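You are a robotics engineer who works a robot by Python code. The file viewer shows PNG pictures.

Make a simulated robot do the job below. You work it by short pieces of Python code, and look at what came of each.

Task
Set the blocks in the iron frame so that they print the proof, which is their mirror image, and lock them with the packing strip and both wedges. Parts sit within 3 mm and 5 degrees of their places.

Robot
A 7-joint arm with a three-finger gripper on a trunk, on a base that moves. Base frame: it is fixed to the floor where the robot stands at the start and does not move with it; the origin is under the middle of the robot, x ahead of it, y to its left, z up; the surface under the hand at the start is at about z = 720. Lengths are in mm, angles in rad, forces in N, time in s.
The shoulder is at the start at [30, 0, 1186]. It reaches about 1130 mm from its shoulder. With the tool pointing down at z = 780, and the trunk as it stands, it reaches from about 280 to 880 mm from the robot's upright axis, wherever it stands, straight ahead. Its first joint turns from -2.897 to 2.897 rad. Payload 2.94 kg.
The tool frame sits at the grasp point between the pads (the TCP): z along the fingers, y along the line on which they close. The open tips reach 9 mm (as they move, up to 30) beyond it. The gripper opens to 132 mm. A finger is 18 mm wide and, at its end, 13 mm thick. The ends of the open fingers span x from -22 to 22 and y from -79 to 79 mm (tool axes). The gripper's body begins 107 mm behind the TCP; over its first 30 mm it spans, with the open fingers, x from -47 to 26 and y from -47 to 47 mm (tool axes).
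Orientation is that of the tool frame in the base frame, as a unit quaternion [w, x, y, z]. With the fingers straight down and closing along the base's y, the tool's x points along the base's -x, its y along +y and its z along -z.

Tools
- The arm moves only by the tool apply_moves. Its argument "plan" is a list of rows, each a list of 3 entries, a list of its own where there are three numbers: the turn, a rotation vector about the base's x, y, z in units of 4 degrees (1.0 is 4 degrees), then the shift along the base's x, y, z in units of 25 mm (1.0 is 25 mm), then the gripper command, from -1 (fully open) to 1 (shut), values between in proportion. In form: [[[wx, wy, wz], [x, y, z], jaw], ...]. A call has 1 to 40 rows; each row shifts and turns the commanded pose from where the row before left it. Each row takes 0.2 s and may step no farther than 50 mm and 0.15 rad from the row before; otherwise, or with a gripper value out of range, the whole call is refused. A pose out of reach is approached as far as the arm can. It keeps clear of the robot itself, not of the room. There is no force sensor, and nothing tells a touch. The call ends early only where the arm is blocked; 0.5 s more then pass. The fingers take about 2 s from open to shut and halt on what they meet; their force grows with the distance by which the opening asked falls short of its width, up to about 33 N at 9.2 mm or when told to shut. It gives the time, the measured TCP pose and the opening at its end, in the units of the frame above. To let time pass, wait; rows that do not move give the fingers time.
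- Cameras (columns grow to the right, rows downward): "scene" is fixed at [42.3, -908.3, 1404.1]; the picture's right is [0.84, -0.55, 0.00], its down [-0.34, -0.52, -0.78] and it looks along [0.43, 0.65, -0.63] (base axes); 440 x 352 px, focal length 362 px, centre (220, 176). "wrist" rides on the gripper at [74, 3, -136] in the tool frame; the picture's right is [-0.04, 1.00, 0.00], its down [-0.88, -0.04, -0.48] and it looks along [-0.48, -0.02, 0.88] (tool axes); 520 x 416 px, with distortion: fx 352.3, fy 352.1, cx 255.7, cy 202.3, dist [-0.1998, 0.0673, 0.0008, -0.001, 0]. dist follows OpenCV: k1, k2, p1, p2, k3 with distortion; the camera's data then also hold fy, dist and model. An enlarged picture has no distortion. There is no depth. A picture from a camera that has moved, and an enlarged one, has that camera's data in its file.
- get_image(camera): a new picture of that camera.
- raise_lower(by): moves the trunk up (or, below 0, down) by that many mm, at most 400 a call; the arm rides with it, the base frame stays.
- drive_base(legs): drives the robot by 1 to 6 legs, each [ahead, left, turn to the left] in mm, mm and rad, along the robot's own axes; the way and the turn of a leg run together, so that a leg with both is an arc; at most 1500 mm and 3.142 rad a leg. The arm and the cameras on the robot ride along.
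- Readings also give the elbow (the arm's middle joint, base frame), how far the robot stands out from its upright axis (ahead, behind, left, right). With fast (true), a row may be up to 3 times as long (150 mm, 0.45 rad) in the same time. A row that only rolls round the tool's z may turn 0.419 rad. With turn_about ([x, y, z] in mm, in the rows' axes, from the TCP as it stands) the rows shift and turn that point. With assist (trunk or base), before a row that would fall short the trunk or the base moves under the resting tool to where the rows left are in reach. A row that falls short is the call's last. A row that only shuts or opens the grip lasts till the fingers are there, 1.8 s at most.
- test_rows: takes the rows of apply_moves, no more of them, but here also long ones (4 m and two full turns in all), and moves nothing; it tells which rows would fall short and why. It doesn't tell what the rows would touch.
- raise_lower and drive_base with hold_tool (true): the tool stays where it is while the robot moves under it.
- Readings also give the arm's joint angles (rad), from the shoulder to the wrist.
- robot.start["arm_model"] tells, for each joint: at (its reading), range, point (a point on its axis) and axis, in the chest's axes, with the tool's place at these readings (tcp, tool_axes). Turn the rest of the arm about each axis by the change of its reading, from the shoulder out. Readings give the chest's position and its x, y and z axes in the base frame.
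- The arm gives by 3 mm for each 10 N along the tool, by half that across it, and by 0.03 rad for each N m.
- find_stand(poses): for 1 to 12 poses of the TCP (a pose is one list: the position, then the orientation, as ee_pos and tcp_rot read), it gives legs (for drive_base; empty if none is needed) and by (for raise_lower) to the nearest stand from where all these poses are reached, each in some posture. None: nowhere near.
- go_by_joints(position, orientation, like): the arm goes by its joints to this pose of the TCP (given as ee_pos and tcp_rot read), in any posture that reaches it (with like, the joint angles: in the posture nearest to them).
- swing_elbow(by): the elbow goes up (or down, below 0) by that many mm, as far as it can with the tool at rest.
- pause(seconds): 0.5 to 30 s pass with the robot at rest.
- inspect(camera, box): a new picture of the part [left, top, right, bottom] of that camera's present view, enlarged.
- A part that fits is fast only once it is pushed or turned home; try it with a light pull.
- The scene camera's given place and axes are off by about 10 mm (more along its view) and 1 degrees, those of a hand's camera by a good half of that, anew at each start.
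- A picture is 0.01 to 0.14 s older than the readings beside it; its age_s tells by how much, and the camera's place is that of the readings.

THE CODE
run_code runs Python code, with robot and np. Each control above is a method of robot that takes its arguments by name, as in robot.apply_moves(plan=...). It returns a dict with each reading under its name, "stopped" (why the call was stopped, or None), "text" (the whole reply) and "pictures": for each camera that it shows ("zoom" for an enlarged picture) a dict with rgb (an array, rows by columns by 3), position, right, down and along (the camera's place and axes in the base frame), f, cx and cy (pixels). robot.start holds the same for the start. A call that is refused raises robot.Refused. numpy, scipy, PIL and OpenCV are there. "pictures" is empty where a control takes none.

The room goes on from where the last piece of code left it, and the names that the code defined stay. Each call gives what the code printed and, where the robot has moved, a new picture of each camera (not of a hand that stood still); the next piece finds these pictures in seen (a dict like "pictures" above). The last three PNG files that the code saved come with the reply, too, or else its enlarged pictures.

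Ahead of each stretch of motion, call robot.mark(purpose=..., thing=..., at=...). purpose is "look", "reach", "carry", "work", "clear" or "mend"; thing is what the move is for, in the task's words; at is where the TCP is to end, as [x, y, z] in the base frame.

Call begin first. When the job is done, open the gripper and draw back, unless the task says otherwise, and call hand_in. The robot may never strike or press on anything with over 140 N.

Request:
begin()

```text
The code runs in /workdir/runs/start0.
time: 0.0
ee_pos: [413.8, -277.1, 956.7]
tcp_rot: [0.0, 0.0, 1.0, 0.0]
opening: 131.8
joint angles: [0.63, 0.168, 0.525, 1.878, 0.002, 0.569, -0.632]
elbow: [200.9, -123.9, 1550.2]
trunk travel left (down, up): [-250.0, 290.0]
robot x, y, heading: [-0.3, 3.9, -0.004]
stands out: [481.0, 270.0, 270.0, 366.0]
chest position: [5.1, -1.6, 1184.8]
chest axes: [[1.0, 0.0, -0.0034], [0.0, 1.0, 0.0012], [0.0034, -0.0012, 1.0]]
at 0 s; pictures: scene, wrist
```

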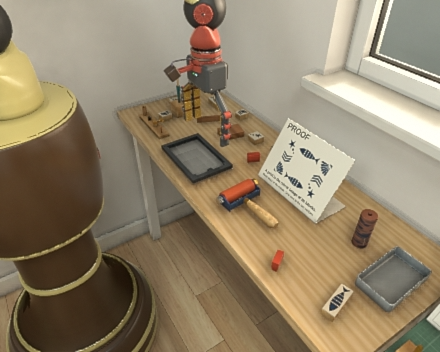

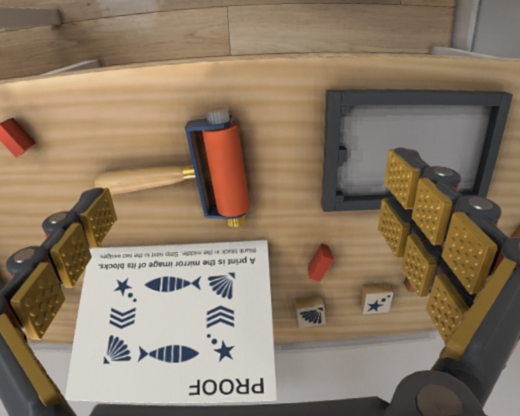

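```python
import numpy as np, cv2
from PIL import Image
print(robot.start.keys())
for k,v in robot.start['pictures'].items():
    print(k,{a:(b if a!='rgb' else b.shape) for a,b in v.items()})
print(robot.start['arm_model'])
def save(p,name,scale=1):
    im=Image.fromarray(p['rgb'].astype(np.uint8))
    if scale!=1: im=im.resize((int(im.width*scale),int(im.height*scale)),Image.LANCZOS)
    im.save(name)
r1=robot.inspect(camera='scene',box=[110,70,290,214])
r2=robot.inspect(camera='scene',box=[250,105,370,225])
r3=robot.inspect(camera='scene',box=[260,195,440,340])
for i,r in enumerate([r1,r2,r3]):
    print(r['text']); p=r['pictures']['zoom']; print({a:(b if a!='rgb' else b.shape) for a,b in p.items()})
    save(p,f'z{i}.png')
```

```text
dict_keys(['stopped', 'text', 'time', 'ee_pos', 'tcp_rot', 'opening', 'joint angles', 'elbow', 'trunk travel left (down, up)', 'robot x, y, heading', 'stands out', 'chest position', 'chest axes', 'pictures', 'arm_model'])
scene {'position': array([  42.3, -908.3, 1404.1]), 'right': array([ 0.8354, -0.5496,  0.    ]), 'down': array([-0.344 , -0.5229, -0.7799]), 'along': array([ 0.4286,  0.6516, -0.6259]), 'f': 361.7, 'cx': 220.0, 'cy': 176.0, 'age_s': 0.08, 'rgb': (352, 440, 3)}
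wrist {'position': array([ 341.9, -274.8, 1092.6]), 'right': array([4.390e-02, 9.991e-01, 3.000e-04]), 'down': array([ 0.8789, -0.0389,  0.4754]), 'along': array([ 0.475 , -0.0207, -0.8797]), 'f': 352.3, 'cx': 255.7, 'cy': 202.3, 'fy': 352.1, 'dist': array([-0.1998,  0.0673,  0.0008, -0.001 ,  0.    ]), 'model': 'radial', 'age_s': 0.04, 'rgb': (416, 520, 3)}
{'at': [0.62971, 0.16755, 0.52552, 1.87815, 0.00209, 0.56845, -0.63163], 'range': [[-2.86234, 2.86234], [-1.46608, 2.05949], [-0.45379, 1.65806], [0.03491, 2.56563], [-2.86234, 2.86234], [-2.00713, 2.00713], [-3.00197, 3.00197]], 'point': [[26.6, 1.2, -176.8], [26.0, 1.4, 1.2], [55.4, -20.3, 221.8], [196.2, -123.1, 367.8], [282.4, -185.8, 279.5], [405.7, -275.4, 43.7], [406.1, -275.5, -26.3]], 'axis': [[0.0034, -0.0012, -1.0], [0.589, 0.8082, 0.001], [0.589, 0.8082, 0.001], [0.589, 0.8082, 0.001], [0.4393, -0.319, -0.8398], [0.5904, 0.8071, 0.0022], [0.0057, -0.0014, -1.0]], 'slides': [False, False, False, False, False, False, False], 'tcp': [407.2, -275.8, -224.3], 'tool_axes': [[-1.0, 0.0, -0.0057], [0.0, 1.0, -0.0014], [0.0057, -0.0014, -1.0]]}
2.44 times; it has an f, cx and cy of its own
{'position': array([  42.3, -908.3, 1404.1]), 'right': array([ 0.8354, -0.5496,  0.    ]), 'down': array([-0.344 , -0.5229, -0.7799]), 'along': array([ 0.4286,  0.6516, -0.6259]), 'f': 884.3, 'cx': 268.9, 'cy': 259.1, 'age_s': 0.08, 'rgb': (352, 440, 3)}
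2.93 times; it has an f, cx and cy of its own
{'position': array([  42.3, -908.3, 1404.1]), 'right': array([ 0.8354, -0.5496,  0.    ]), 'down': array([-0.344 , -0.5229, -0.7799]), 'along': array([ 0.4286,  0.6516, -0.6259]), 'f': 1061.1, 'cx': -44.0, 'cy': 208.3, 'age_s': 0.08, 'rgb': (352, 440, 3)}
2.43 times; it has an f, cx and cy of its own
{'position': array([  42.3, -908.3, 1404.1]), 'right': array([ 0.8354, -0.5496,  0.    ]), 'down': array([-0.344 , -0.5229, -0.7799]), 'along': array([ 0.4286,  0.6516, -0.6259]), 'f': 878.2, 'cx': -94.1, 'cy': -46.1, 'age_s': 0.08, 'rgb': (352, 440, 3)}
at 0 s; pictures: z0.png, z1.png, z2.png
```

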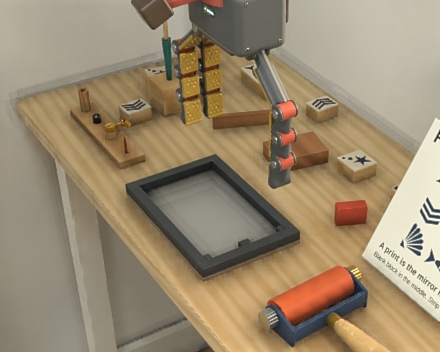

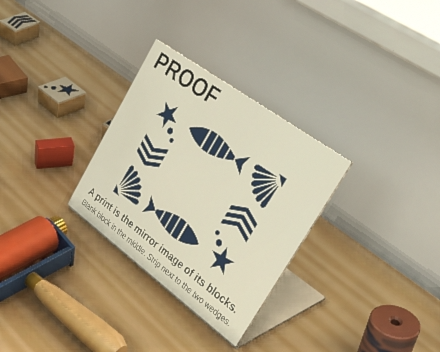

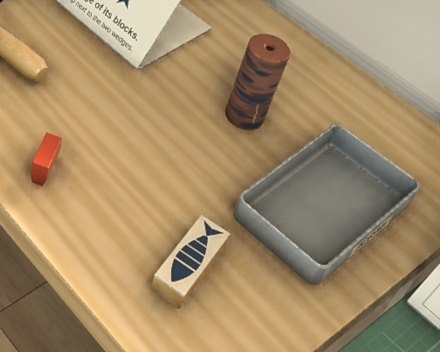

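```python
def zoom(cam,box,name=None,scale=1):
    r=robot.inspect(camera=cam,box=list(box)); p=r['pictures']['zoom']
    if name: save(p,name,scale)
    return p
Z={}
Z['a']=zoom('scene',[125,85,205,149],'z0.png',2)
Z['b']=zoom('scene',[195,85,275,149],'z1.png',2)
Z['c']=zoom('scene',[155,125,240,193],'z2.png',2)
```

```text
at 0 s; pictures: z0.png, z1.png, z2.png
```

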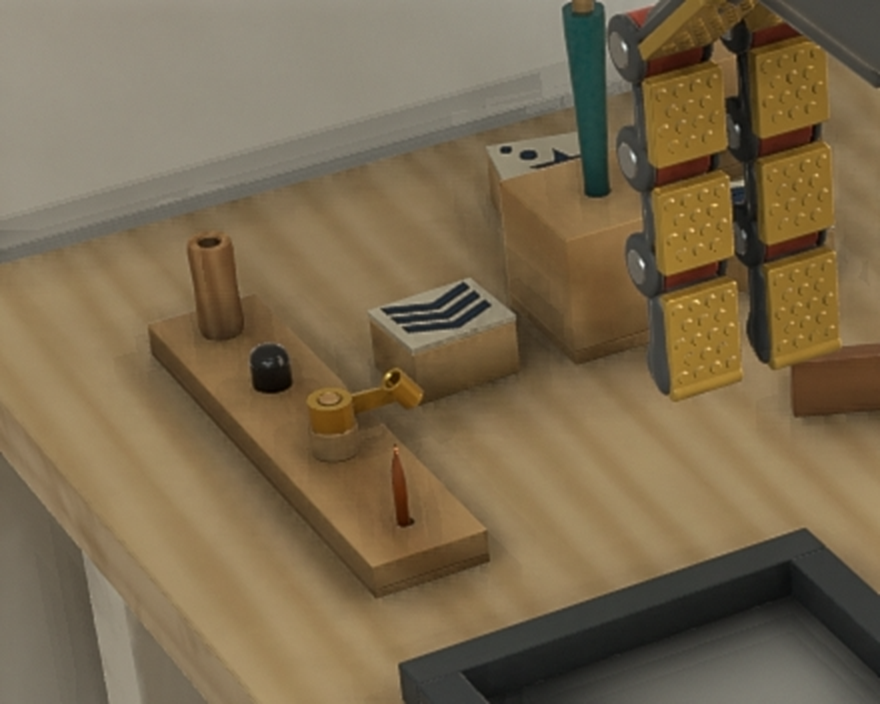

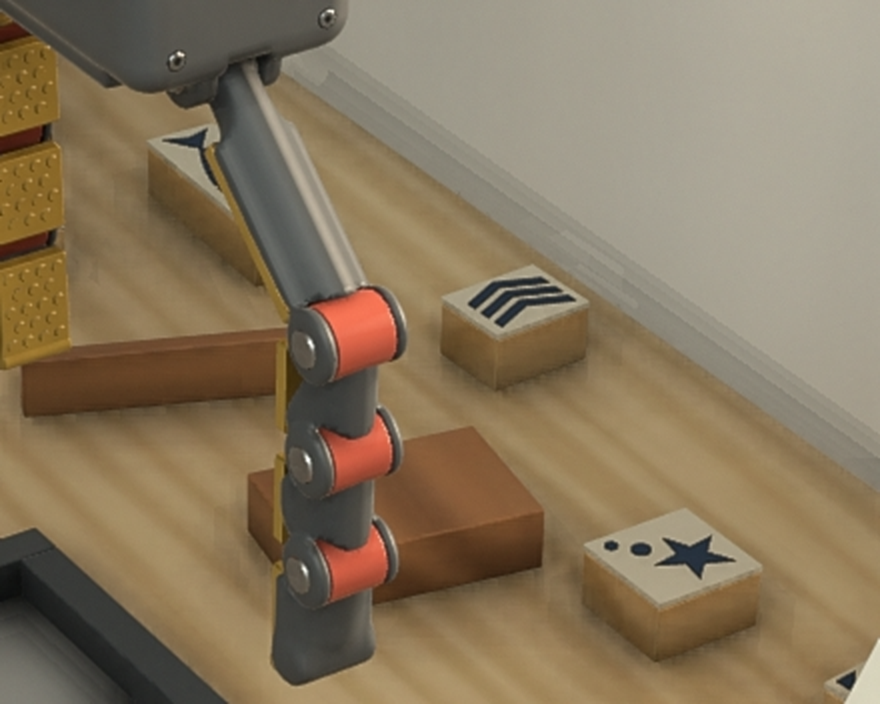

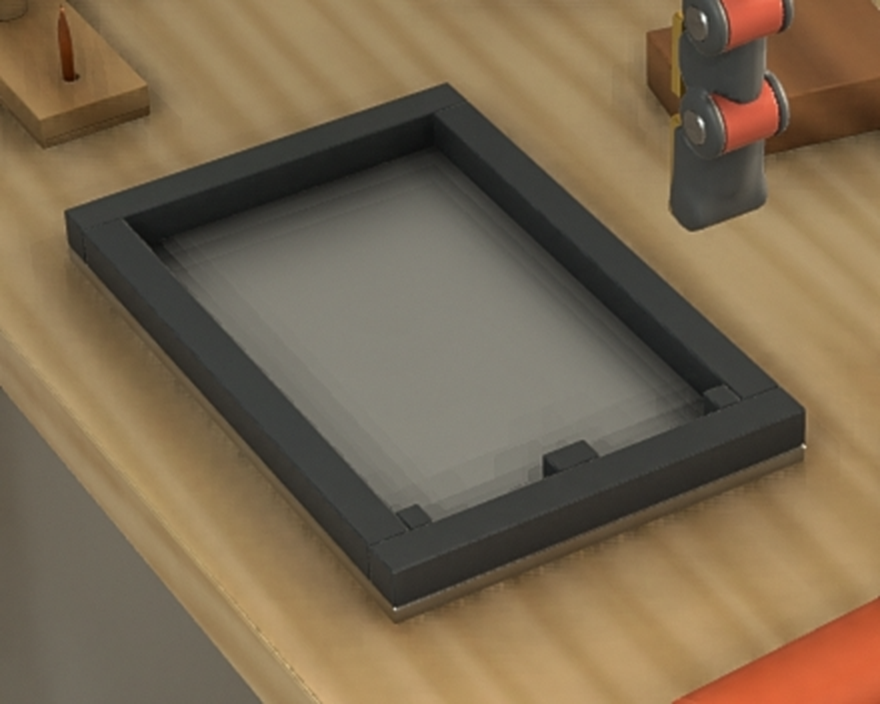

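```python
Z['d']=zoom('wrist',[60,230,290,414],'z0.png',2)
Z['e']=zoom('wrist',[310,70,520,238],'z1.png',2)
Z['f']=zoom('wrist',[280,230,430,350],'z2.png',2)
```

```text
at 0 s; pictures: z0.png, z1.png, z2.png
```

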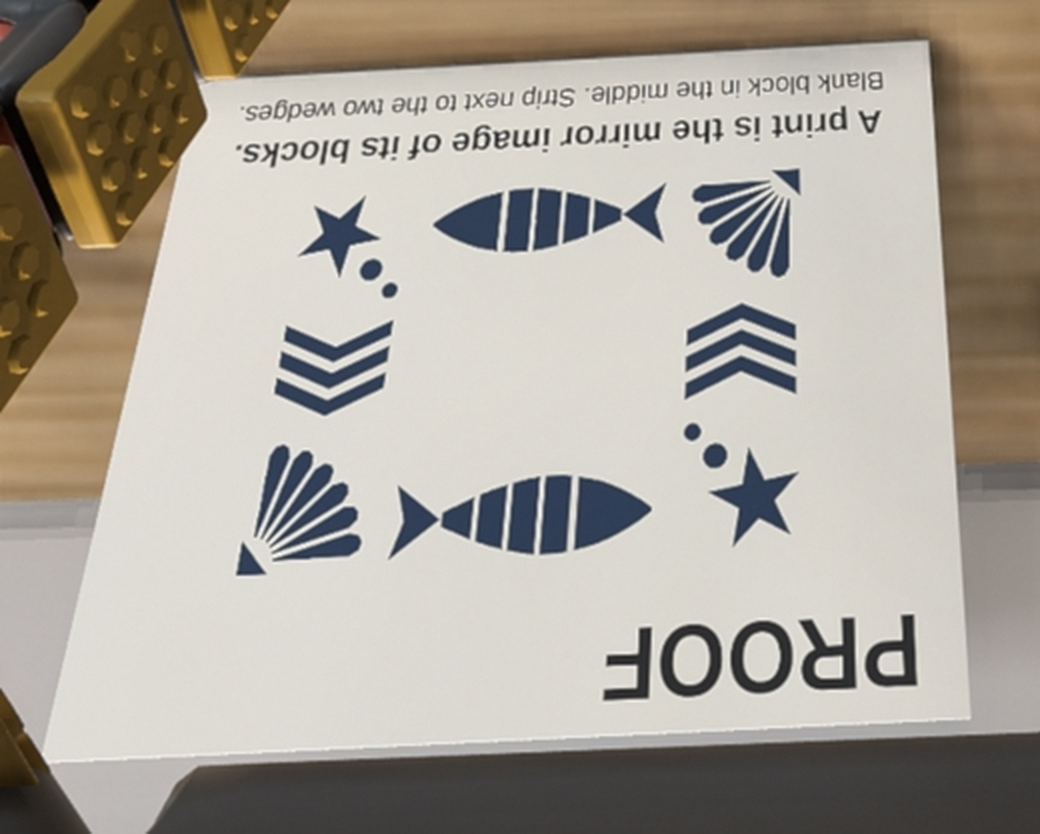

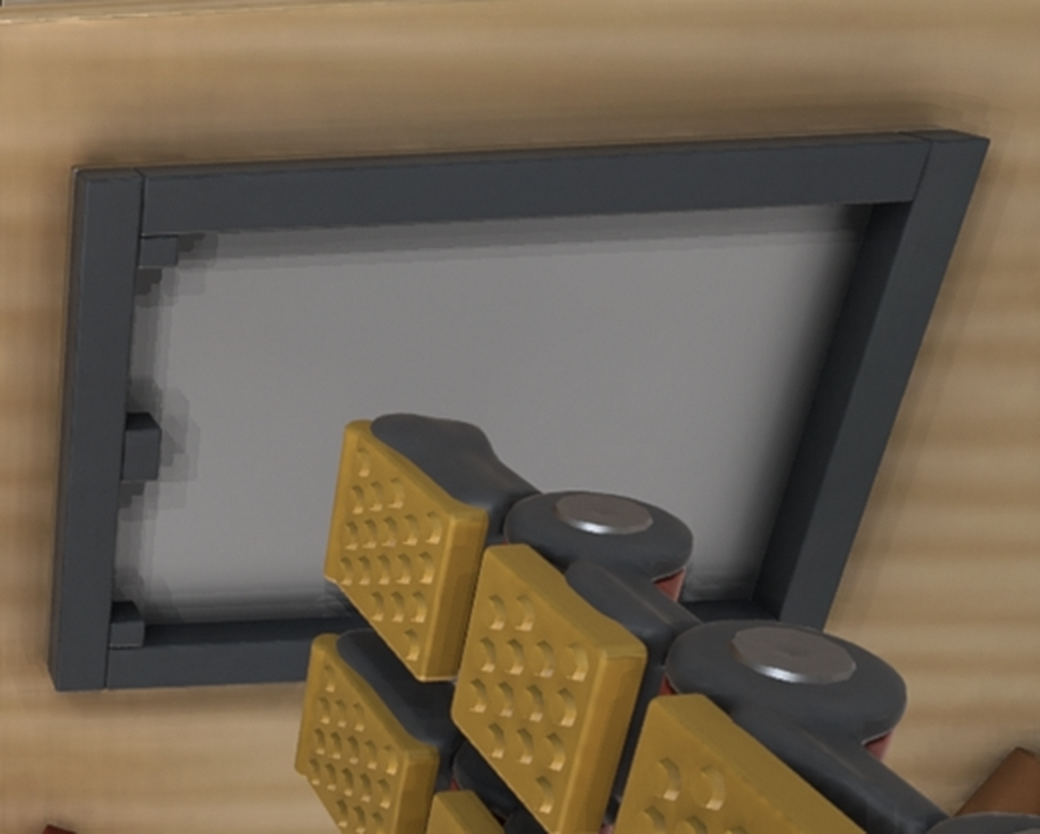

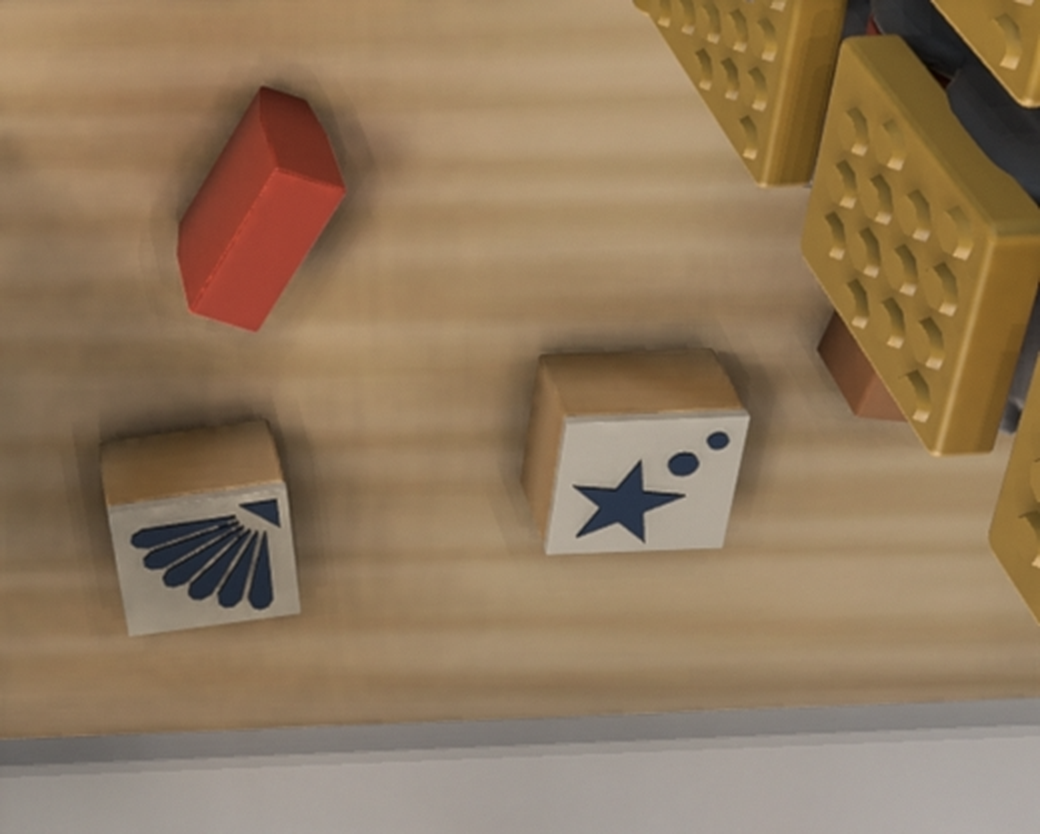

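```python
from scipy.spatial.transform import Rotation as Rot
def ray(p,u,v):
    u=np.atleast_1d(np.array(u,float)); v=np.atleast_1d(np.array(v,float))
    fy=p.get('fy',p['f'])
    if 'dist' in p:
        K=np.array([[p['f'],0,p['cx']],[0,fy,p['cy']],[0,0,1]])
        n=cv2.undistortPointsIter(np.stack([u,v],1)[:,None,:],K,np.array(p['dist']),None,None,(3,100,1e-9))[:,0,:]
    else: n=np.stack([(u-p['cx'])/p['f'],(v-p['cy'])/fy],1)
    return n[:,:1]*p['right']+n[:,1:]*p['down']+p['along']
def bp(p,uv,z,s=1):
    uv=np.atleast_2d(np.array(uv,float))/s
    d=ray(p,uv[:,0],uv[:,1]); t=(z-p['position'][2])/d[:,2]
    return p['position']+d*t[:,None]
def proj(p,X):
    X=np.atleast_2d(np.array(X,float))-p['position']
    zz=X@p['along']; x=X@p['right']/zz; y=X@p['down']/zz
    if 'dist' in p:
        k1,k2,p1,p2,k3=p['dist']; r2=x*x+y*y; f=1+k1*r2+k2*r2**2+k3*r2**3
        x,y=x*f+2*p1*x*y+p2*(r2+2*x*x), y*f+p1*(r2+2*y*y)+2*p2*x*y
    return np.stack([x*p['f']+p['cx'],y*p.get('fy',p['f'])+p['cy']],1)
def tri(obs):
    A=np.zeros((3,3));b=np.zeros(3);L=[]
    for p,uv,s in obs:
        d=ray(p,uv[0]/s,uv[1]/s)[0]; d/=np.linalg.norm(d); M=np.eye(3)-np.outer(d,d); A+=M; b+=M@p['position']; L.append((M,p['position']))
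    X=np.linalg.solve(A,b); return X,[round(float(np.linalg.norm(M@(X-c))),2) for M,c in L]
def ortho(p,z,xr,yr,res,name=None,grid=50):
    # picture up = +x, picture left = +y
    xs=np.arange(xr[1],xr[0],-res)-res/2; ys=np.arange(yr[1],yr[0],-res)-res/2
    Y,X=np.meshgrid(ys,xs); P=np.stack([X.ravel(),Y.ravel(),np.full(X.size,z)],1)
    uv=(proj(p,P)-0.5).astype(np.float32).reshape(X.shape+(2,))
    im=cv2.remap(np.ascontiguousarray(p['rgb'].astype(np.uint8)),uv[...,0],uv[...,1],cv2.INTER_CUBIC)
    if grid:
        for x in np.arange(np.ceil(xr[0]/grid)*grid,xr[1],grid):
            r=int((xr[1]-x)/res); cv2.line(im,(0,r),(12,r),(0,255,255),1); cv2.putText(im,str(int(x)),(14,r+4),0,0.4,(0,255,255),1)
            for y in np.arange(np.ceil(yr[0]/grid)*grid,yr[1],grid):
                c=int((yr[1]-y)/res); cv2.drawMarker(im,(c,r),(0,255,255),cv2.MARKER_CROSS,5,1)
        for y in np.arange(np.ceil(yr[0]/grid)*grid,yr[1],grid):
            c=int((yr[1]-y)/res); cv2.putText(im,str(int(y)),(c-14,12),0,0.4,(0,255,255),1)
    if name: Image.fromarray(im).save(name)
    return im
np.set_printoptions(precision=1,suppress=True,linewidth=160)
S0=robot.start['pictures']['scene']; W0=robot.start['pictures']['wrist']
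ortho(S0,735,(250,750),(-850,350),1.0,'z0.png')
ortho(W0,735,(250,750),(-600,100),0.7,'z1.png')
# triangulate frame corners
print(tri([(Z['c'],(393,571),2),(Z['e'],(79,170),2)]))
print(tri([(Z['c'],(805,409),2),(Z['e'],(56,690),2)]))
print(tri([(Z['c'],(66,211),2),(Z['e'],(990,140),2)]))
print('star')
for a,b in [((584,548),(748,416)),((686,508),(722,548)),((761,566),(546,554)),((659,604),(566,417))]:
    print(tri([(Z['b'],a,2),(Z['f'],b,2)]))
print(tri([(Z['b'],(657,659),2),(Z['f'],(541,354),2)]))
```

```text
(array([ 407.1, -211.3,  760.4]), [2.56, 2.56])
(array([ 544.1, -208.3,  754.4]), [4.15, 4.15])
(array([404.7, -24.6, 774. ]), [0.43, 0.43])
star
(array([ 679.9, -102.3,  752.3]), [6.24, 6.24])
(array([ 720.2, -100.9,  751. ]), [6.91, 6.91])
(array([ 719.3, -139.1,  751.2]), [6.36, 6.36])
(array([ 679. , -140. ,  752.5]), [6.74, 6.74])
(array([ 679.5, -139.9,  732.9]), [6.76, 6.76])
at 0 s; pictures: z0.png, z1.png
```

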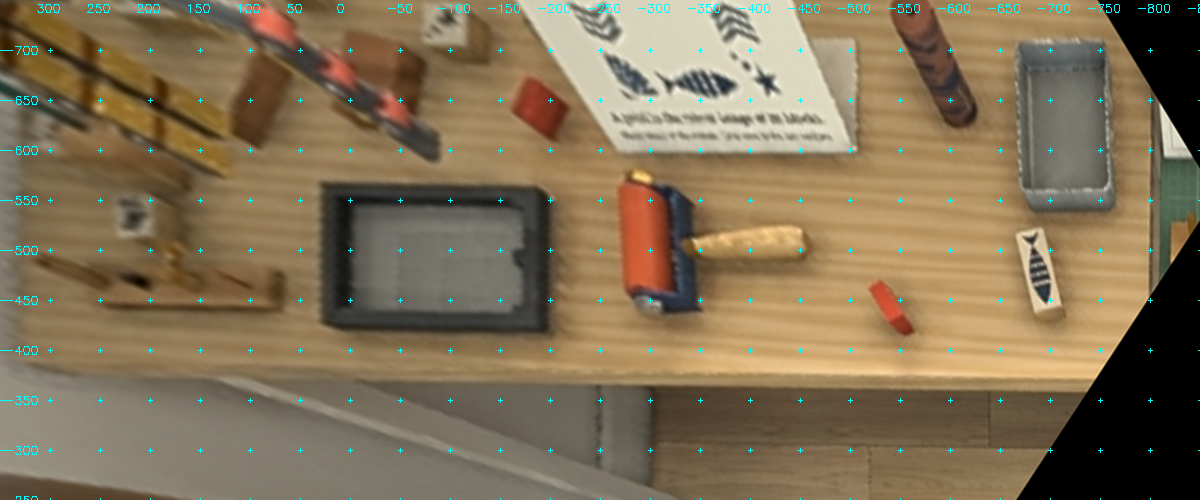

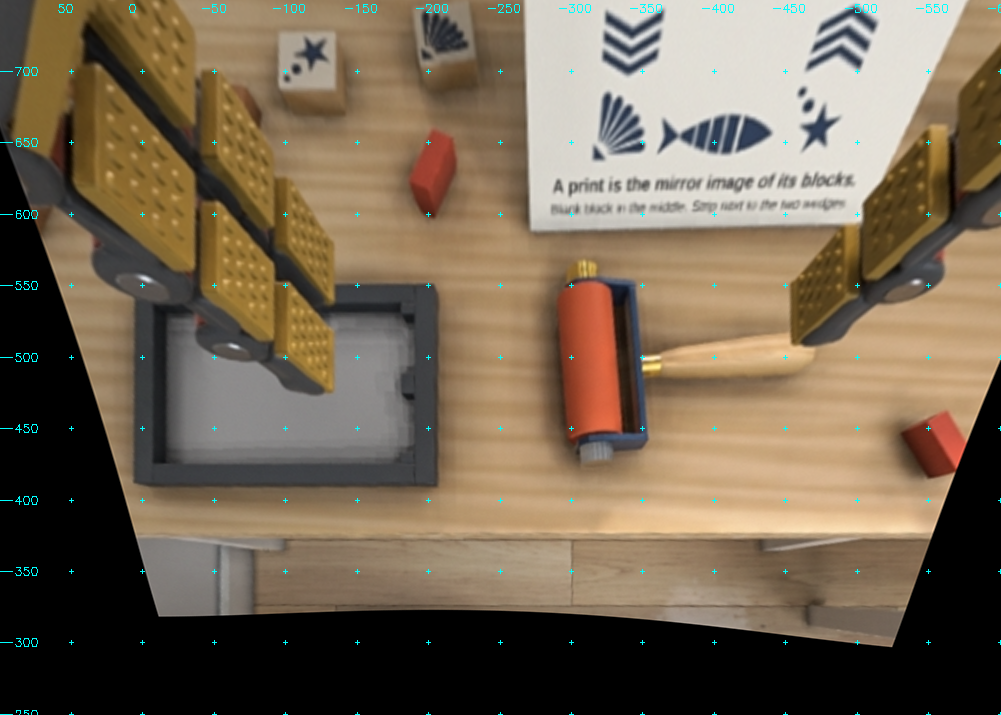

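```python
Z['g']=zoom('scene',[305,272,375,328],'z0.png',2)
Z['h']=zoom('scene',[245,235,315,291],'z1.png',2)
Z['i']=zoom('scene',[165,75,235,131],'z2.png',2)
```

```text
at 0 s; pictures: z0.png, z1.png, z2.png
```

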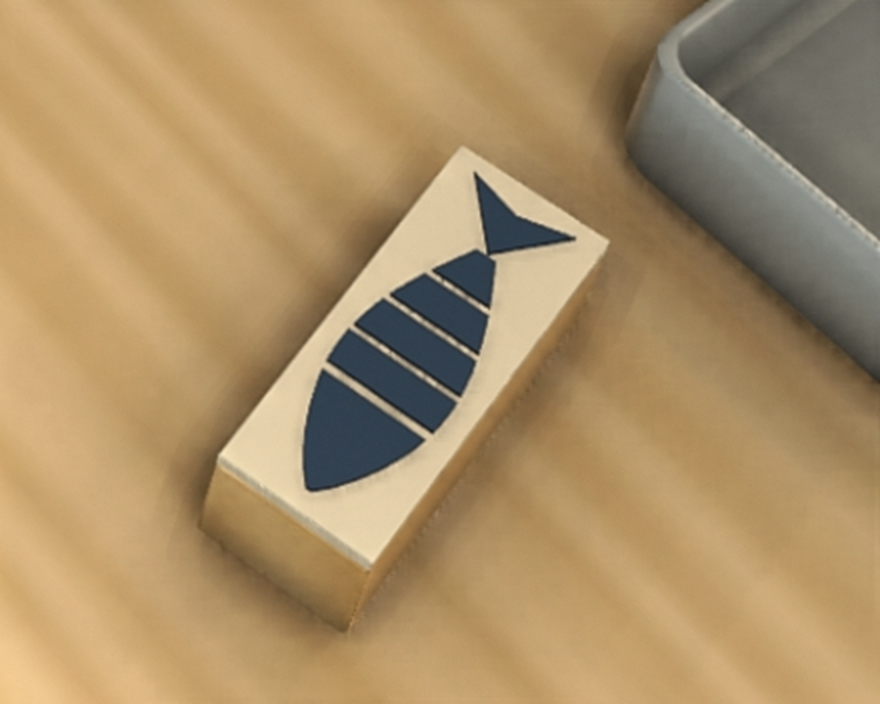

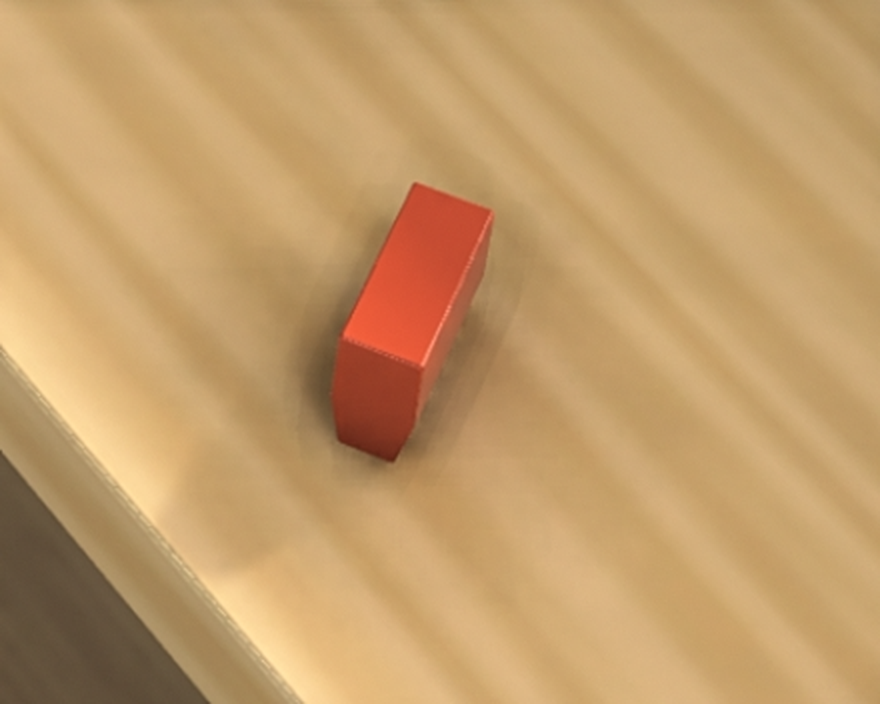

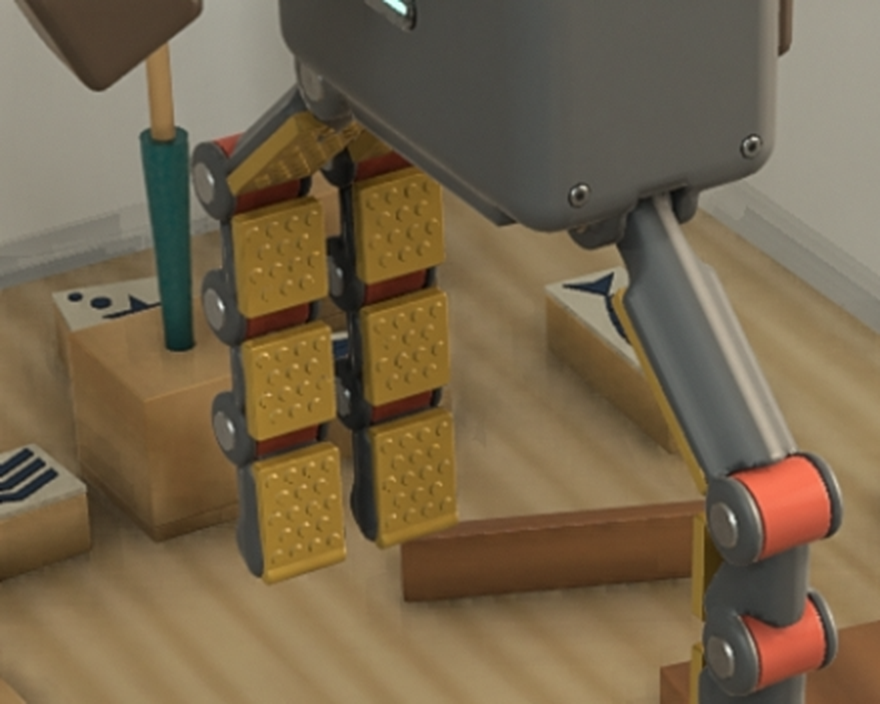

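```python
Z['j']=zoom('wrist',[290,80,460,216],'z0.png',2)
Z['k']=zoom('wrist',[0,100,90,172],'z1.png',2)
Z['l']=zoom('scene',[225,125,295,181],'z2.png',2)
```

```text
at 0 s; pictures: z0.png, z1.png, z2.png
```

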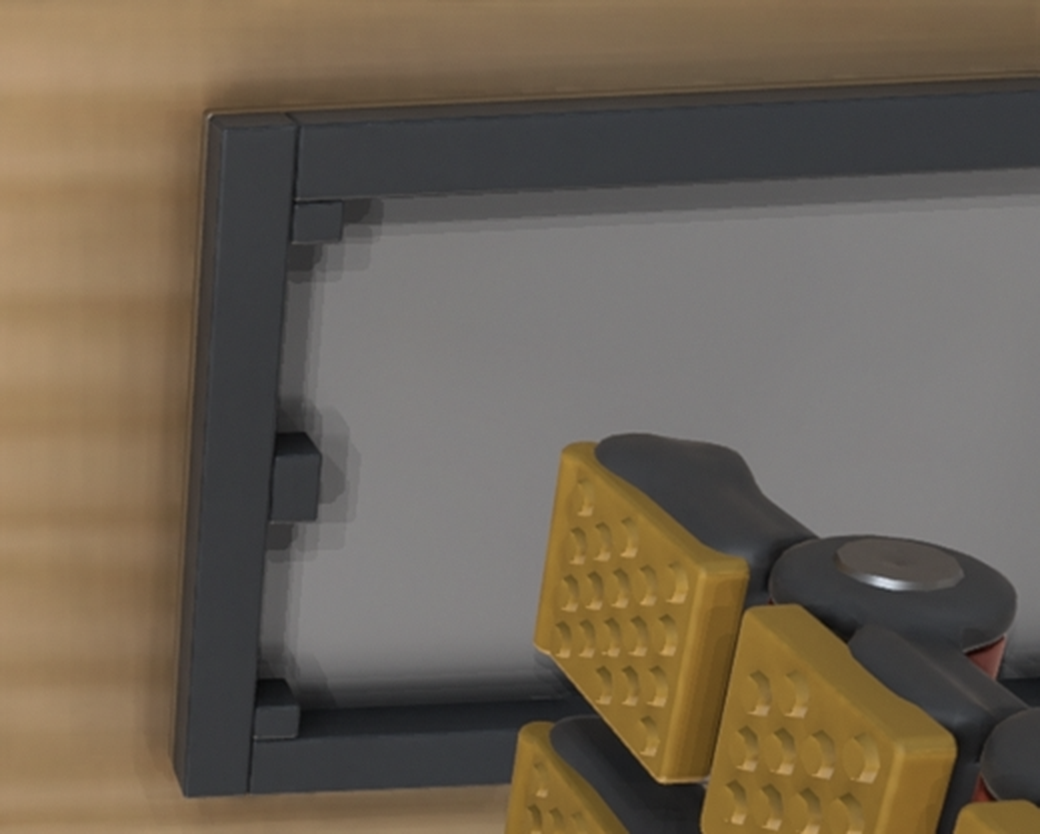

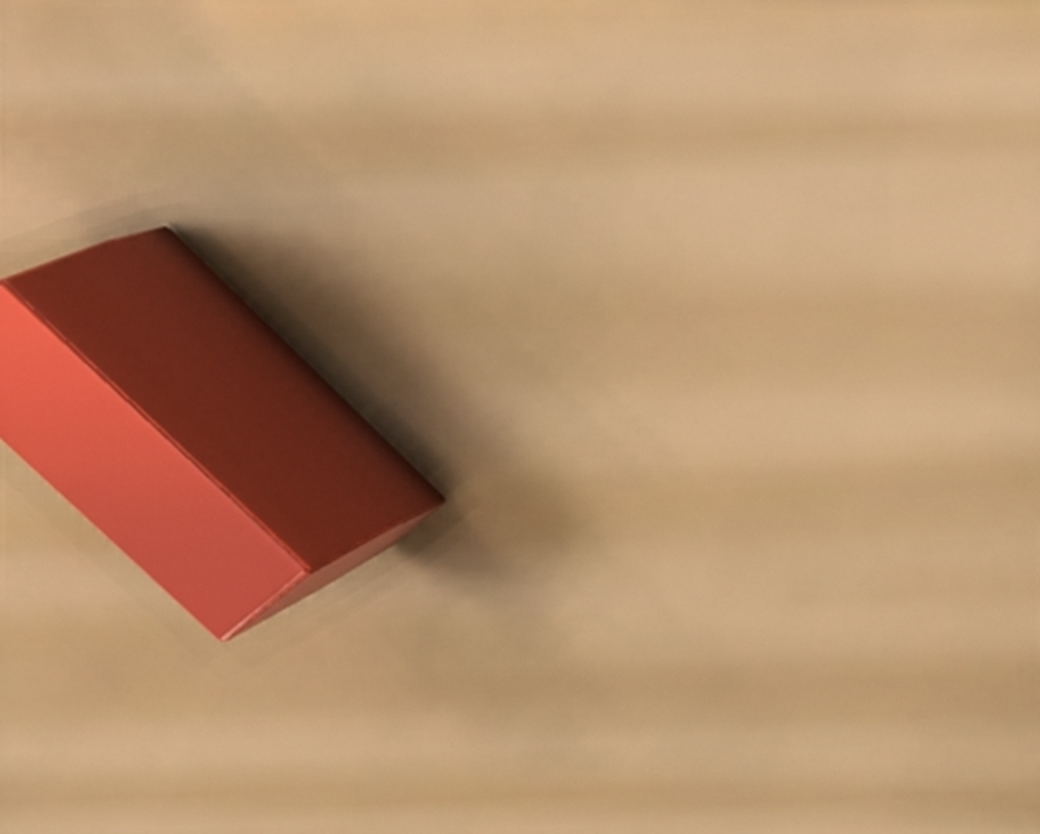

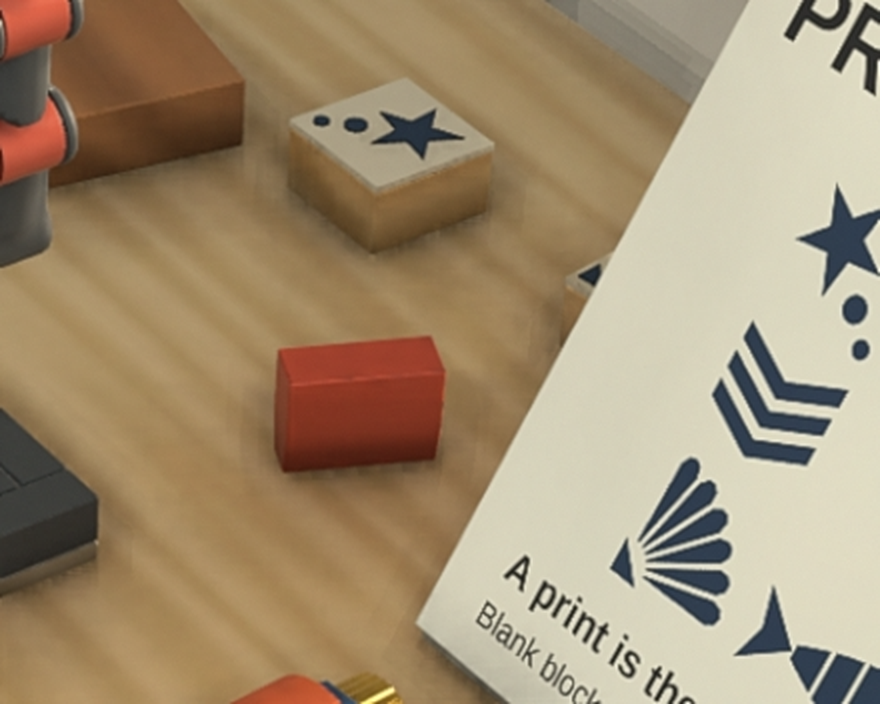

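```python
from scipy.optimize import least_squares
def q2R(q): return Rot.from_quat([q[1],q[2],q[3],q[0]]).as_matrix()
def camR(p): return np.stack([p['right'],p['down'],p['along']],1)
def corr(p,c):
    # c: rotation (deg) and shift (mm) in the camera's own axes
    R=camR(p); U,_,Vt=np.linalg.svd(R); R=U@Vt
    R2=R@Rot.from_rotvec(np.radians(c[:3])).as_matrix()
    q=dict(p); q['position']=np.array(p['position'])+R@c[3:6]; q['right'],q['down'],q['along']=R2[:,0],R2[:,1],R2[:,2]
    return q
obs={ # name: [(pic,uv,scale,cam)]
'F_nr':[('c',(393,571)),('j',(221,117))],
'F_fr':[('c',(805,409)),('j',(187,796))],
'F_nl':[('c',(66,211)),('e',(990,140))],
'F_inl':[('c',(124,219)),('e',(913,201))],
'lug1':[('c',(543,455)),('j',(320,452))],
'lug2':[('c',(584,440)),('j',(317,519))],
'lug3':[('c',(416,505)),('j',(340,241))],
'lug4':[('c',(703,391)),('j',(300,706))],
's1':[('l',(289,121)),('f',(748,416))],
's2':[('l',(405,78)),('f',(722,548))],
's3':[('l',(494,143)),('f',(546,554))],
's4':[('l',(375,189)),('f',(566,417))],
's4b':[('l',(373,251)),('f',(541,354))],
'w1':[('l',(279,350)),('f',(344,188))],
'w2':[('l',(433,336)),('f',(257,331))],
'w3':[('l',(444,370)),('f',(191,311))],
'w4':[('l',(291,385)),('f',(277,168))],
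'w4b':[('l',(283,471)),('f',(263,87))],
'v1':[('h',(416,183)),('k',(308,571))],
'v2':[('h',(493,211)),('k',(224,641))],
'v3':[('h',(342,337)),('k',(2,280))],
'v3b':[('h',(339,440)),('k',(167,226))],
'card':[('l',(417,624)),('d',(929,41))],
}
camof=lambda p:'scene' if abs(p['position'][1]+908.3)<1 and abs(p['position'][2]-1404.1)<1 else 'wrist'
names=list(obs)
X0=np.array([tri([(Z[k],uv,2) for k,uv in obs[n]])[0] for n in names])
def res(x):
    cs={'scene':x[:6],'wrist':x[6:12]}; X=x[12:].reshape(-1,3); r=[]
    for i,n in enumerate(names):
        for k,uv in obs[n]:
            r+=list((proj(corr(Z[k],cs[camof(Z[k])]),X[i])[0]*2-np.array(uv))/2.0)
    r+=list(x[:3]/0.8)+list(x[3:6]/10)+list(x[6:9]/0.45)+list(x[9:12]/4)
    I=names.index
    for g in [['F_nr','F_fr','F_nl','F_inl'],['s1','s2','s3','s4'],['w1','w2','w3','w4','v1','v2','v3'],['s4b','w4b','v3b']]:
        z=np.array([X[I(n),2] for n in g]); r+=list((z-z.mean())/0.3)
    r.append((X[I('s4b'),2]-720)/8)
    return np.array(r)
s=least_squares(res,np.r_[np.zeros(12),X0.ravel()])
print(s.cost, np.round(s.x[:12],2))
for n,X in zip(names,s.x[12:].reshape(-1,3)): print(n,X)
CS=s.x[:6].copy(); CW=s.x[6:12].copy()
```

```text
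10.916950730016415 [-0.5 -0.3 -0.3  4.4 -1.9 -0.9 -0.3  0.4  0.5  0.3 -0.9  0.3]
F_nr [ 411.3 -201.6  740.4]
F_fr [ 550.6 -201.4  740.3]
F_nl [414.1   7.7 740.3]
F_inl [427.3  -5.8 740.3]
lug1 [ 474.7 -179.   740.4]
lug2 [ 489.1 -178.2  739.2]
lug3 [ 433.9 -178.3  739.5]
lug4 [ 529.9 -178.9  740.7]
s1 [685.6 -95.7 742.9]
s2 [724.6 -95.7 742.9]
s3 [ 724.4 -134.5  742.9]
s4 [ 684.3 -134.5  742.8]
s4b [ 686.3 -133.3  721.3]
w1 [ 614.5 -187.2  749.8]
w2 [ 650.2 -202.8  749.7]
w3 [ 643.8 -216.1  749.8]
w4 [ 608.6 -200.5  749.8]
w4b [ 609.8 -198.1  721.3]
v1 [ 449.4 -533.   749.8]
v2 [ 457.  -545.6  749.8]
v3 [ 416.  -552.5  749.8]
v3b [ 417.1 -554.4  721.3]
card [ 597.6 -268.   725.4]
at 0 s; pictures: none, as the robot has not moved
```

```python
def C(p): return corr(p,CS if camof(p)=='scene' else CW)
def quad(p,pts,z,s=2,name=''):
    X=bp(C(p),pts,z,s); n=len(X)
    e=[X[(i+1)%n]-X[i] for i in range(n)]
    print(name,'centre',X.mean(0),'sides',np.round([np.linalg.norm(a) for a in e],1),'dirs',np.round([np.degrees(np.arctan2(a[1],a[0])) for a in e],1)); print('   ',X[:,:2].tolist() and np.round(X[:,:2],1).tolist())
    return X
quad(Z['g'],[(463,146),(609,241),(371,565),(219,457)],743,name='fish1')
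quad(Z['a'],[(369,311),(471,278),(517,317),(414,351)],743,name='chev1')
quad(Z['b'],[(441,297),(533,265),(590,302),(498,337)],743,name='chev2')
quad(Z['f'],[(109,505),(286,483),(300,613),(130,635)],743,name='shell1')
quad(Z['f'],[(748,416),(722,548),(546,554),(566,417)],743,name='star1')
quad(Z['b'],[(248,474),(474,428),(543,510)],740,name='blank')
print(bp(C(Z['b']),[(543,566),(375,600)],721.3,2), bp(C(Z['b']),[(543,510)],738,2))
print('strip',bp(C(Z['b']),[(24,416),(275,398)],721.3,2), bp(C(Z['b']),[(22,368),(285,327)],745,2))
print('star2',bp(C(Z['a']),[(487,146),(502,180),(577,132)],743,2))
print('fish2',bp(C(Z['b']),[(148,141),(215,125)],743,2),bp(C(Z['b']),[(149,190),(258,286)],721.3,2))
print('shell2?',bp(C(Z['i']),[(342,345)],743,2))
print('penblock',bp(C(Z['a']),[(578,363),(510,310)],721.3,2))
quad(Z['c'],[(124,219),(435,112),(742,397),(399,537)],740.3,name='frame inner')
quad(Z['c'],[(66,211),(449,84),(805,409),(393,571)],740.3,name='frame outer')
Image.fromarray(Z['d']['rgb'][::-1,::-1].astype(np.uint8)).resize((1040,834)).save('z0.png')
```

```text
fish1 centre [ 473.1 -695.6  743. ] sides [26.7 78.6 26.9 78.6] dirs [ -76.  -165.8  104.1   14. ]
    [[508.0, -673.1], [514.5, -699.0], [438.3, -718.2], [431.7, -692.1]]
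chev1 centre [514.1 182.9 743. ] sides [38.7 32.1 38.7 32. ] dirs [   2.5  -88.1 -177.5   91.9]
    [[494.2, 198.0], [532.9, 199.7], [533.9, 167.7], [495.3, 166.0]]
chev2 centre [755.8  38.3 743. ] sides [38.8 30.9 39.5 32.1] dirs [   1.6  -87.7 -176.7   91.2]
    [[735.9, 53.5], [774.7, 54.6], [776.0, 23.7], [736.6, 21.4]]
shell1 centre [ 721.8 -209.8  743. ] sides [38.5 40.5 38.5 41. ] dirs [  96.4    7.1  -82.9 -172.9]
    [[703.7, -231.4], [699.4, -193.2], [739.6, -188.2], [744.4, -226.3]]
star1 centre [ 704.6 -115.2  743. ] sides [39.1 38.9 40.6 38.8] dirs [  0.  -90.7 179.9  87.1]
    [[685.7, -95.8], [724.8, -95.7], [724.3, -134.6], [683.7, -134.5]]
blank centre [671.  -29.5 740. ] sides [77.5 52.7 94.3] dirs [ -11.8 -101.   134.3]
    [[623.8, -1.7], [699.7, -17.5], [689.6, -69.2]]
[[688.5 -72.1 721.3]
 [633.4 -59.5 721.3]] [[691.5 -66.7 738. ]]
strip [[597.1  94.5 721.3]
 [673.2  59.2 721.3]] [[592.6  86.2 745. ]
 [679.   62.1 745. ]]
star2 [[580.6 282.7 743. ]
 [573.5 256.8 743. ]
 [612.6 274.9 743. ]]
fish2 [[711.9 202.7 743. ]
 [738.6 200.2 743. ]] [[714.1 206.4 721.3]
 [709.3 125.9 721.3]]
shell2? [[639.3 204.  743. ]]
penblock [[553.  164.  721.3]
 [550.1 208.6 721.3]]
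frame inner centre [481.5 -97.  740.3] sides [112.2 181.1 116.6 182.7] dirs [   0.1  -90.3 -179.1   88.4]
    [[426.9, -6.2], [539.1, -5.9], [538.2, -187.1], [421.6, -188.8]]
frame outer centre [482.1 -97.3 740.3] sides [137.8 208.  137.5 208.4] dirs [ -0.6 -90.3 179.6  89.8]
    [[413.6, 7.6], [551.4, 6.1], [550.4, -201.9], [412.9, -200.8]]
at 0 s; pictures: z0.png
```

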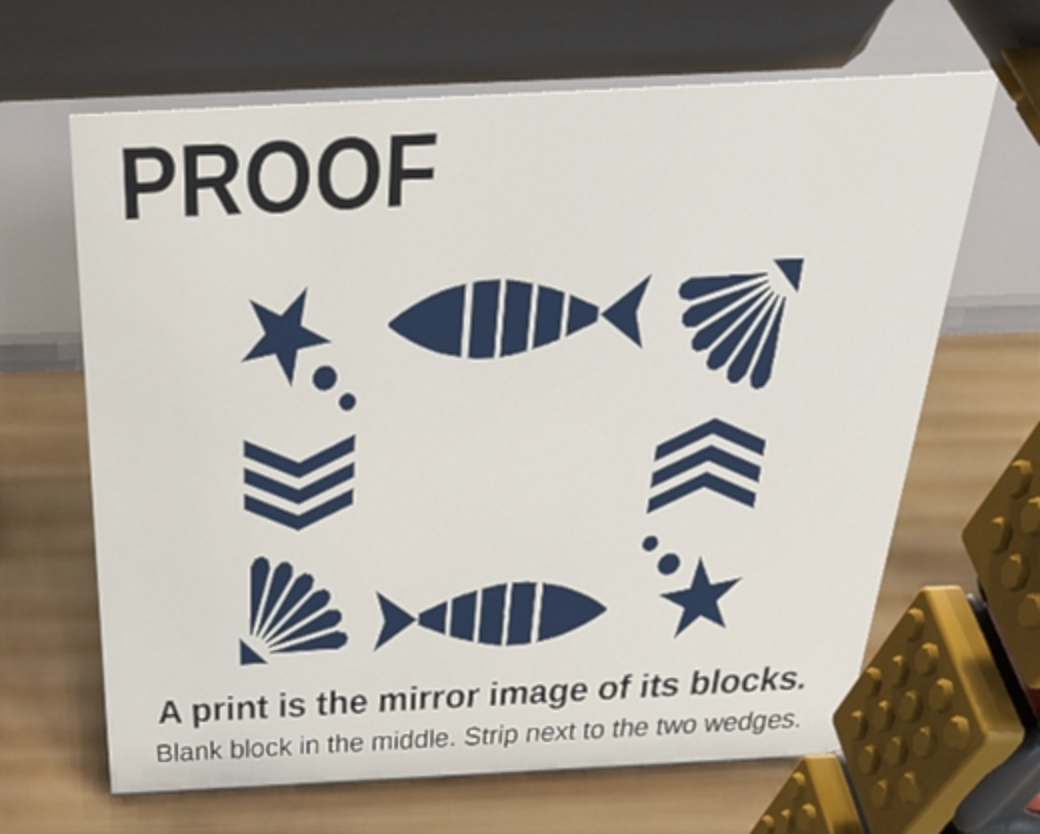

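```python
print('table back edge',bp(C(Z['f']),[(0,740),(1040,700)],721.3,2))
print('grey band end',bp(C(Z['f']),[(0,778),(1040,724)],721.3,2))
Z['m']=zoom('scene',[270,40,400,144],'z0.png',2)
Z['n']=zoom('scene',[150,0,260,88],'z1.png',2)
Z['o']=zoom('scene',[250,105,370,225])
print('card TL',tri([(C(Z['o']),(157,39),1),(C(Z['d']),(970,719),2)]))
print('card TR',tri([(C(Z['o']),(351,160),1),(C(Z['d']),(44,763),2)]))
def bpx(p,uv,x,s=1,ax=0):
    uv=np.atleast_2d(np.array(uv,float))/s
    d=ray(p,uv[:,0],uv[:,1]); t=(x-p['position'][ax])/d[:,ax]
    return p['position']+d*t[:,None]
for x in (760,790,820): print(x,bpx(C(S0),[(303,80),(303,90),(322,68)],x))
print('pen',bp(C(Z['i']),[(180,348)],766,2), bpx(C(Z['i']),[(165,135),(158,50)],580,2))
```

```text
table back edge [[ 804.8 -255.1  721.3]
 [ 806.     1.7  721.3]]
grey band end [[ 818.9 -255.3  721.3]
 [ 814.9    3.5  721.3]]
card TL (array([ 691.6, -267.3,  887.5]), [0.03, 0.03])
card TR (array([ 693.3, -502.2,  888.9]), [0.42, 0.42])
760 [[ 760.  -234.8  972.6]
 [ 760.  -240.6  944.7]
 [ 760.  -294.3 1028.5]]
790 [[ 790.  -206.4  954.4]
 [ 790.  -212.5  925.4]
 [ 790.  -268.4 1012.6]]
820 [[ 820.  -178.   936.2]
 [ 820.  -184.4  906. ]
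 [ 820.  -242.5  996.7]]
pen [[577.6 189.7 766. ]] [[580.  193.5 831.4]
 [580.  193.7 857.2]]
at 0 s; pictures: z0.png, z1.png
```

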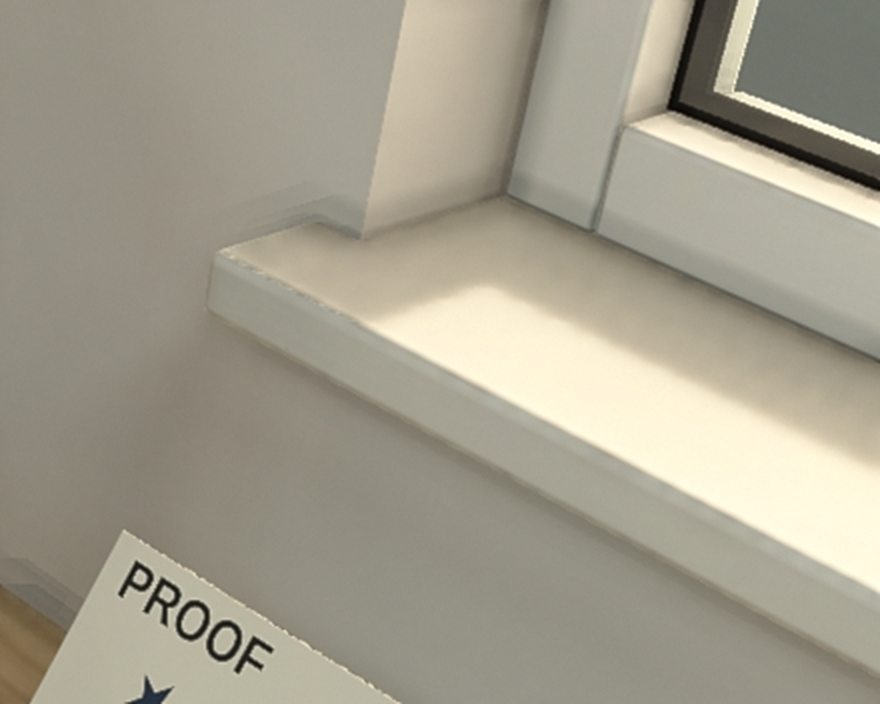

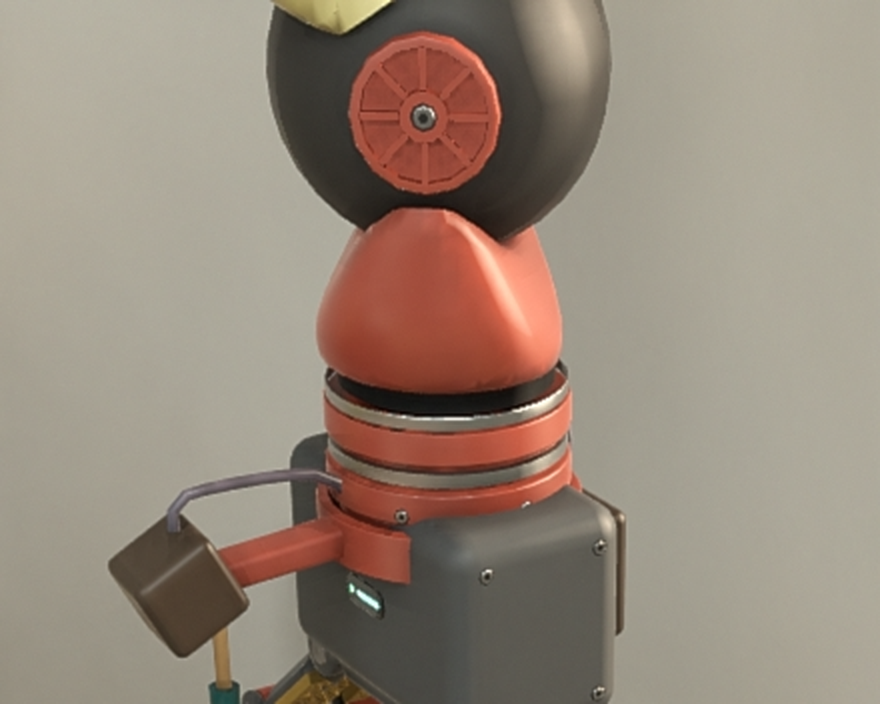

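```python
for xw in (806,820,835):
    B=bpx(C(Z['m']),[(322,222)],xw,2)[0]; print(xw,B,bp(C(Z['m']),[(219,250)],B[2],2))
R0=q2R([0,0,1,0])
def Rt(yaw): return Rot.from_euler('z',yaw,degrees=True).as_matrix()@R0
class St: pass
st=St(); st.pos=np.array(robot.start['ee_pos'],float); st.yaw=0.0; st.open=132.0; st.last=robot.start
def jaw(o): return float(np.clip(1-2*o/132.0,-1,1))
def plan_path(wps,opening=None,vmax=40.,wmax=8.,acc=14.,rnd=35.,vend=None,open_at=(0,1)):
    # wps: [(x,y,z,yaw),...]; corners are rounded; speeds per row
    P=np.array([np.r_[st.pos,st.yaw]]+[np.array(w,float) for w in wps])
    k=vmax/wmax; Q=P.copy(); Q[:,3]*=k
    nrm=lambda d: max(np.linalg.norm(d[:3]),abs(d[3]))
    pts=[Q[0]]
    for i in range(1,len(Q)-1):
        a,b,c=Q[i-1],Q[i],Q[i+1]; la,lb=nrm(b-a),nrm(c-b)
        ri=rnd[i-1] if hasattr(rnd,'__len__') else rnd
        r=min(ri,0.5*la,0.5*lb); p0=b+(a-b)*r/la; p1=b+(c-b)*r/lb
        for t in np.linspace(0,1,12): pts.append((1-t)**2*p0+2*t*(1-t)*b+t*t*p1)
    pts.append(Q[-1]); pts=np.array(pts)
    s=np.r_[0,np.cumsum([nrm(d) for d in np.diff(pts,axis=0)])]; L=s[-1]
    if L<1e-6: return []
    ss=np.linspace(0,L,600); dec=vend or acc
    v=np.minimum(vmax,np.minimum(np.sqrt(2*acc*ss),np.sqrt(2*dec*(L-ss))))
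    t=np.r_[0,np.cumsum(np.diff(ss)/np.maximum((v[1:]+v[:-1])/2,1e-3))]
    n=max(1,int(np.ceil(t[-1]))); sk=np.interp(np.linspace(0,t[-1],n+1),t,ss)
    X=np.stack([np.interp(sk,s,pts[:,j]) for j in range(4)],1); X[:,3]/=k
    o1=st.open if opening is None else opening; rows=[]
    for i in range(n):
        d=X[i+1]-X[i]; f=np.clip(((i+1)/n-open_at[0])/(open_at[1]-open_at[0]),0,1)
        rows.append([[0,0,float(d[3]/4)],[float(a) for a in d[:3]/25],jaw(st.open+(o1-st.open)*f)])
    return rows
def meas(r=None):
    r=r or st.last; R=q2R(r['tcp_rot']); E=Rot.from_matrix(R@R0.T); 
    yaw=np.degrees(np.arctan2(E.as_matrix()[1,0],E.as_matrix()[0,0]))
    return np.array(r['ee_pos']),yaw,np.degrees(R[:2,2])
def report(r):
    p,y,t=meas(r); print('t',r['time'],'pos',p,'cmd',st.pos,'yaw %.2f cmd %.2f'%(y,st.yaw),'lean',np.round(t,2).tolist(),'open',r['opening'],'stopped',r['stopped'],'j',np.round(r['joint angles'],2).tolist())
def run(rows):
    r=robot.apply_moves(plan=rows); st.last=r
    st.pos=st.pos+25*np.sum([a[1] for a in rows],0); st.yaw+=4*sum(a[0][2] for a in rows); st.open=(1-rows[-1][2])*66
    report(r)
    if r['stopped']: print(r['text'])
    return r
def go(wps,**k): return run(plan_path(wps,**k))
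def grip(o): return run([[[0,0,0],[0,0,0],jaw(o)]])
POSE={}
def shot(key,cam,box=None,name=None,scale=2):
    r=robot.inspect(camera=cam,box=[float(b) for b in box]) if box is not None else robot.get_image(camera=cam)
    p=r['pictures']['zoom' if box is not None else cam]; p['ee']=np.array(st.last['ee_pos']); p['R']=q2R(st.last['tcp_rot']); p['opening']=st.last['opening']; Z[key]=p
    if name: save(p,name,scale)
    return p
robot.mark(purpose='reach',thing='shell block',at=[722,-210,768])
r=go([(590,-200,900,4)],opening=56)
print(r['text']); print(r['pictures'].keys())
```

```text
806 [ 806.  -241.9  985.6] [[ 750.8 -239.3  985.6]]
820 [ 820.  -229.6  977.8] [[ 763.8 -226.9  977.8]]
835 [ 835.  -216.4  969.5] [[ 777.7 -213.6  969.5]]
t 2.6 pos [ 589.3 -201.   901.5] cmd [ 590. -200.  900.] yaw 4.01 cmd 4.00 lean [-0.01, 0.23] open 56.2 stopped None j [0.35, 0.48, 0.48, 1.55, 0.01, 0.63, -0.42]
time: 2.6
ee_pos: [589.3, -201.0, 901.5]
tcp_rot: [0.0, -0.035, 0.999, 0.002]
opening: 56.2
joint angles: [0.349, 0.476, 0.48, 1.548, 0.007, 0.634, -0.424]
elbow: [319.6, -104.9, 1478.1]
joints allow a turn about the tool's z of: [3.316, -2.443]
trunk travel left (down, up): [-250.0, 290.0]
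robot x, y, heading: [-0.3, 3.9, -0.004]
stands out: [652.0, 270.0, 270.0, 270.0]
chest position: [6.0, -0.1, 1184.8]
chest axes: [[1.0, 0.0, -0.005], [0.0, 1.0, 0.0007], [0.005, -0.0007, 1.0]]
dict_keys([])
at 3 s; pictures: scene, wrist
```

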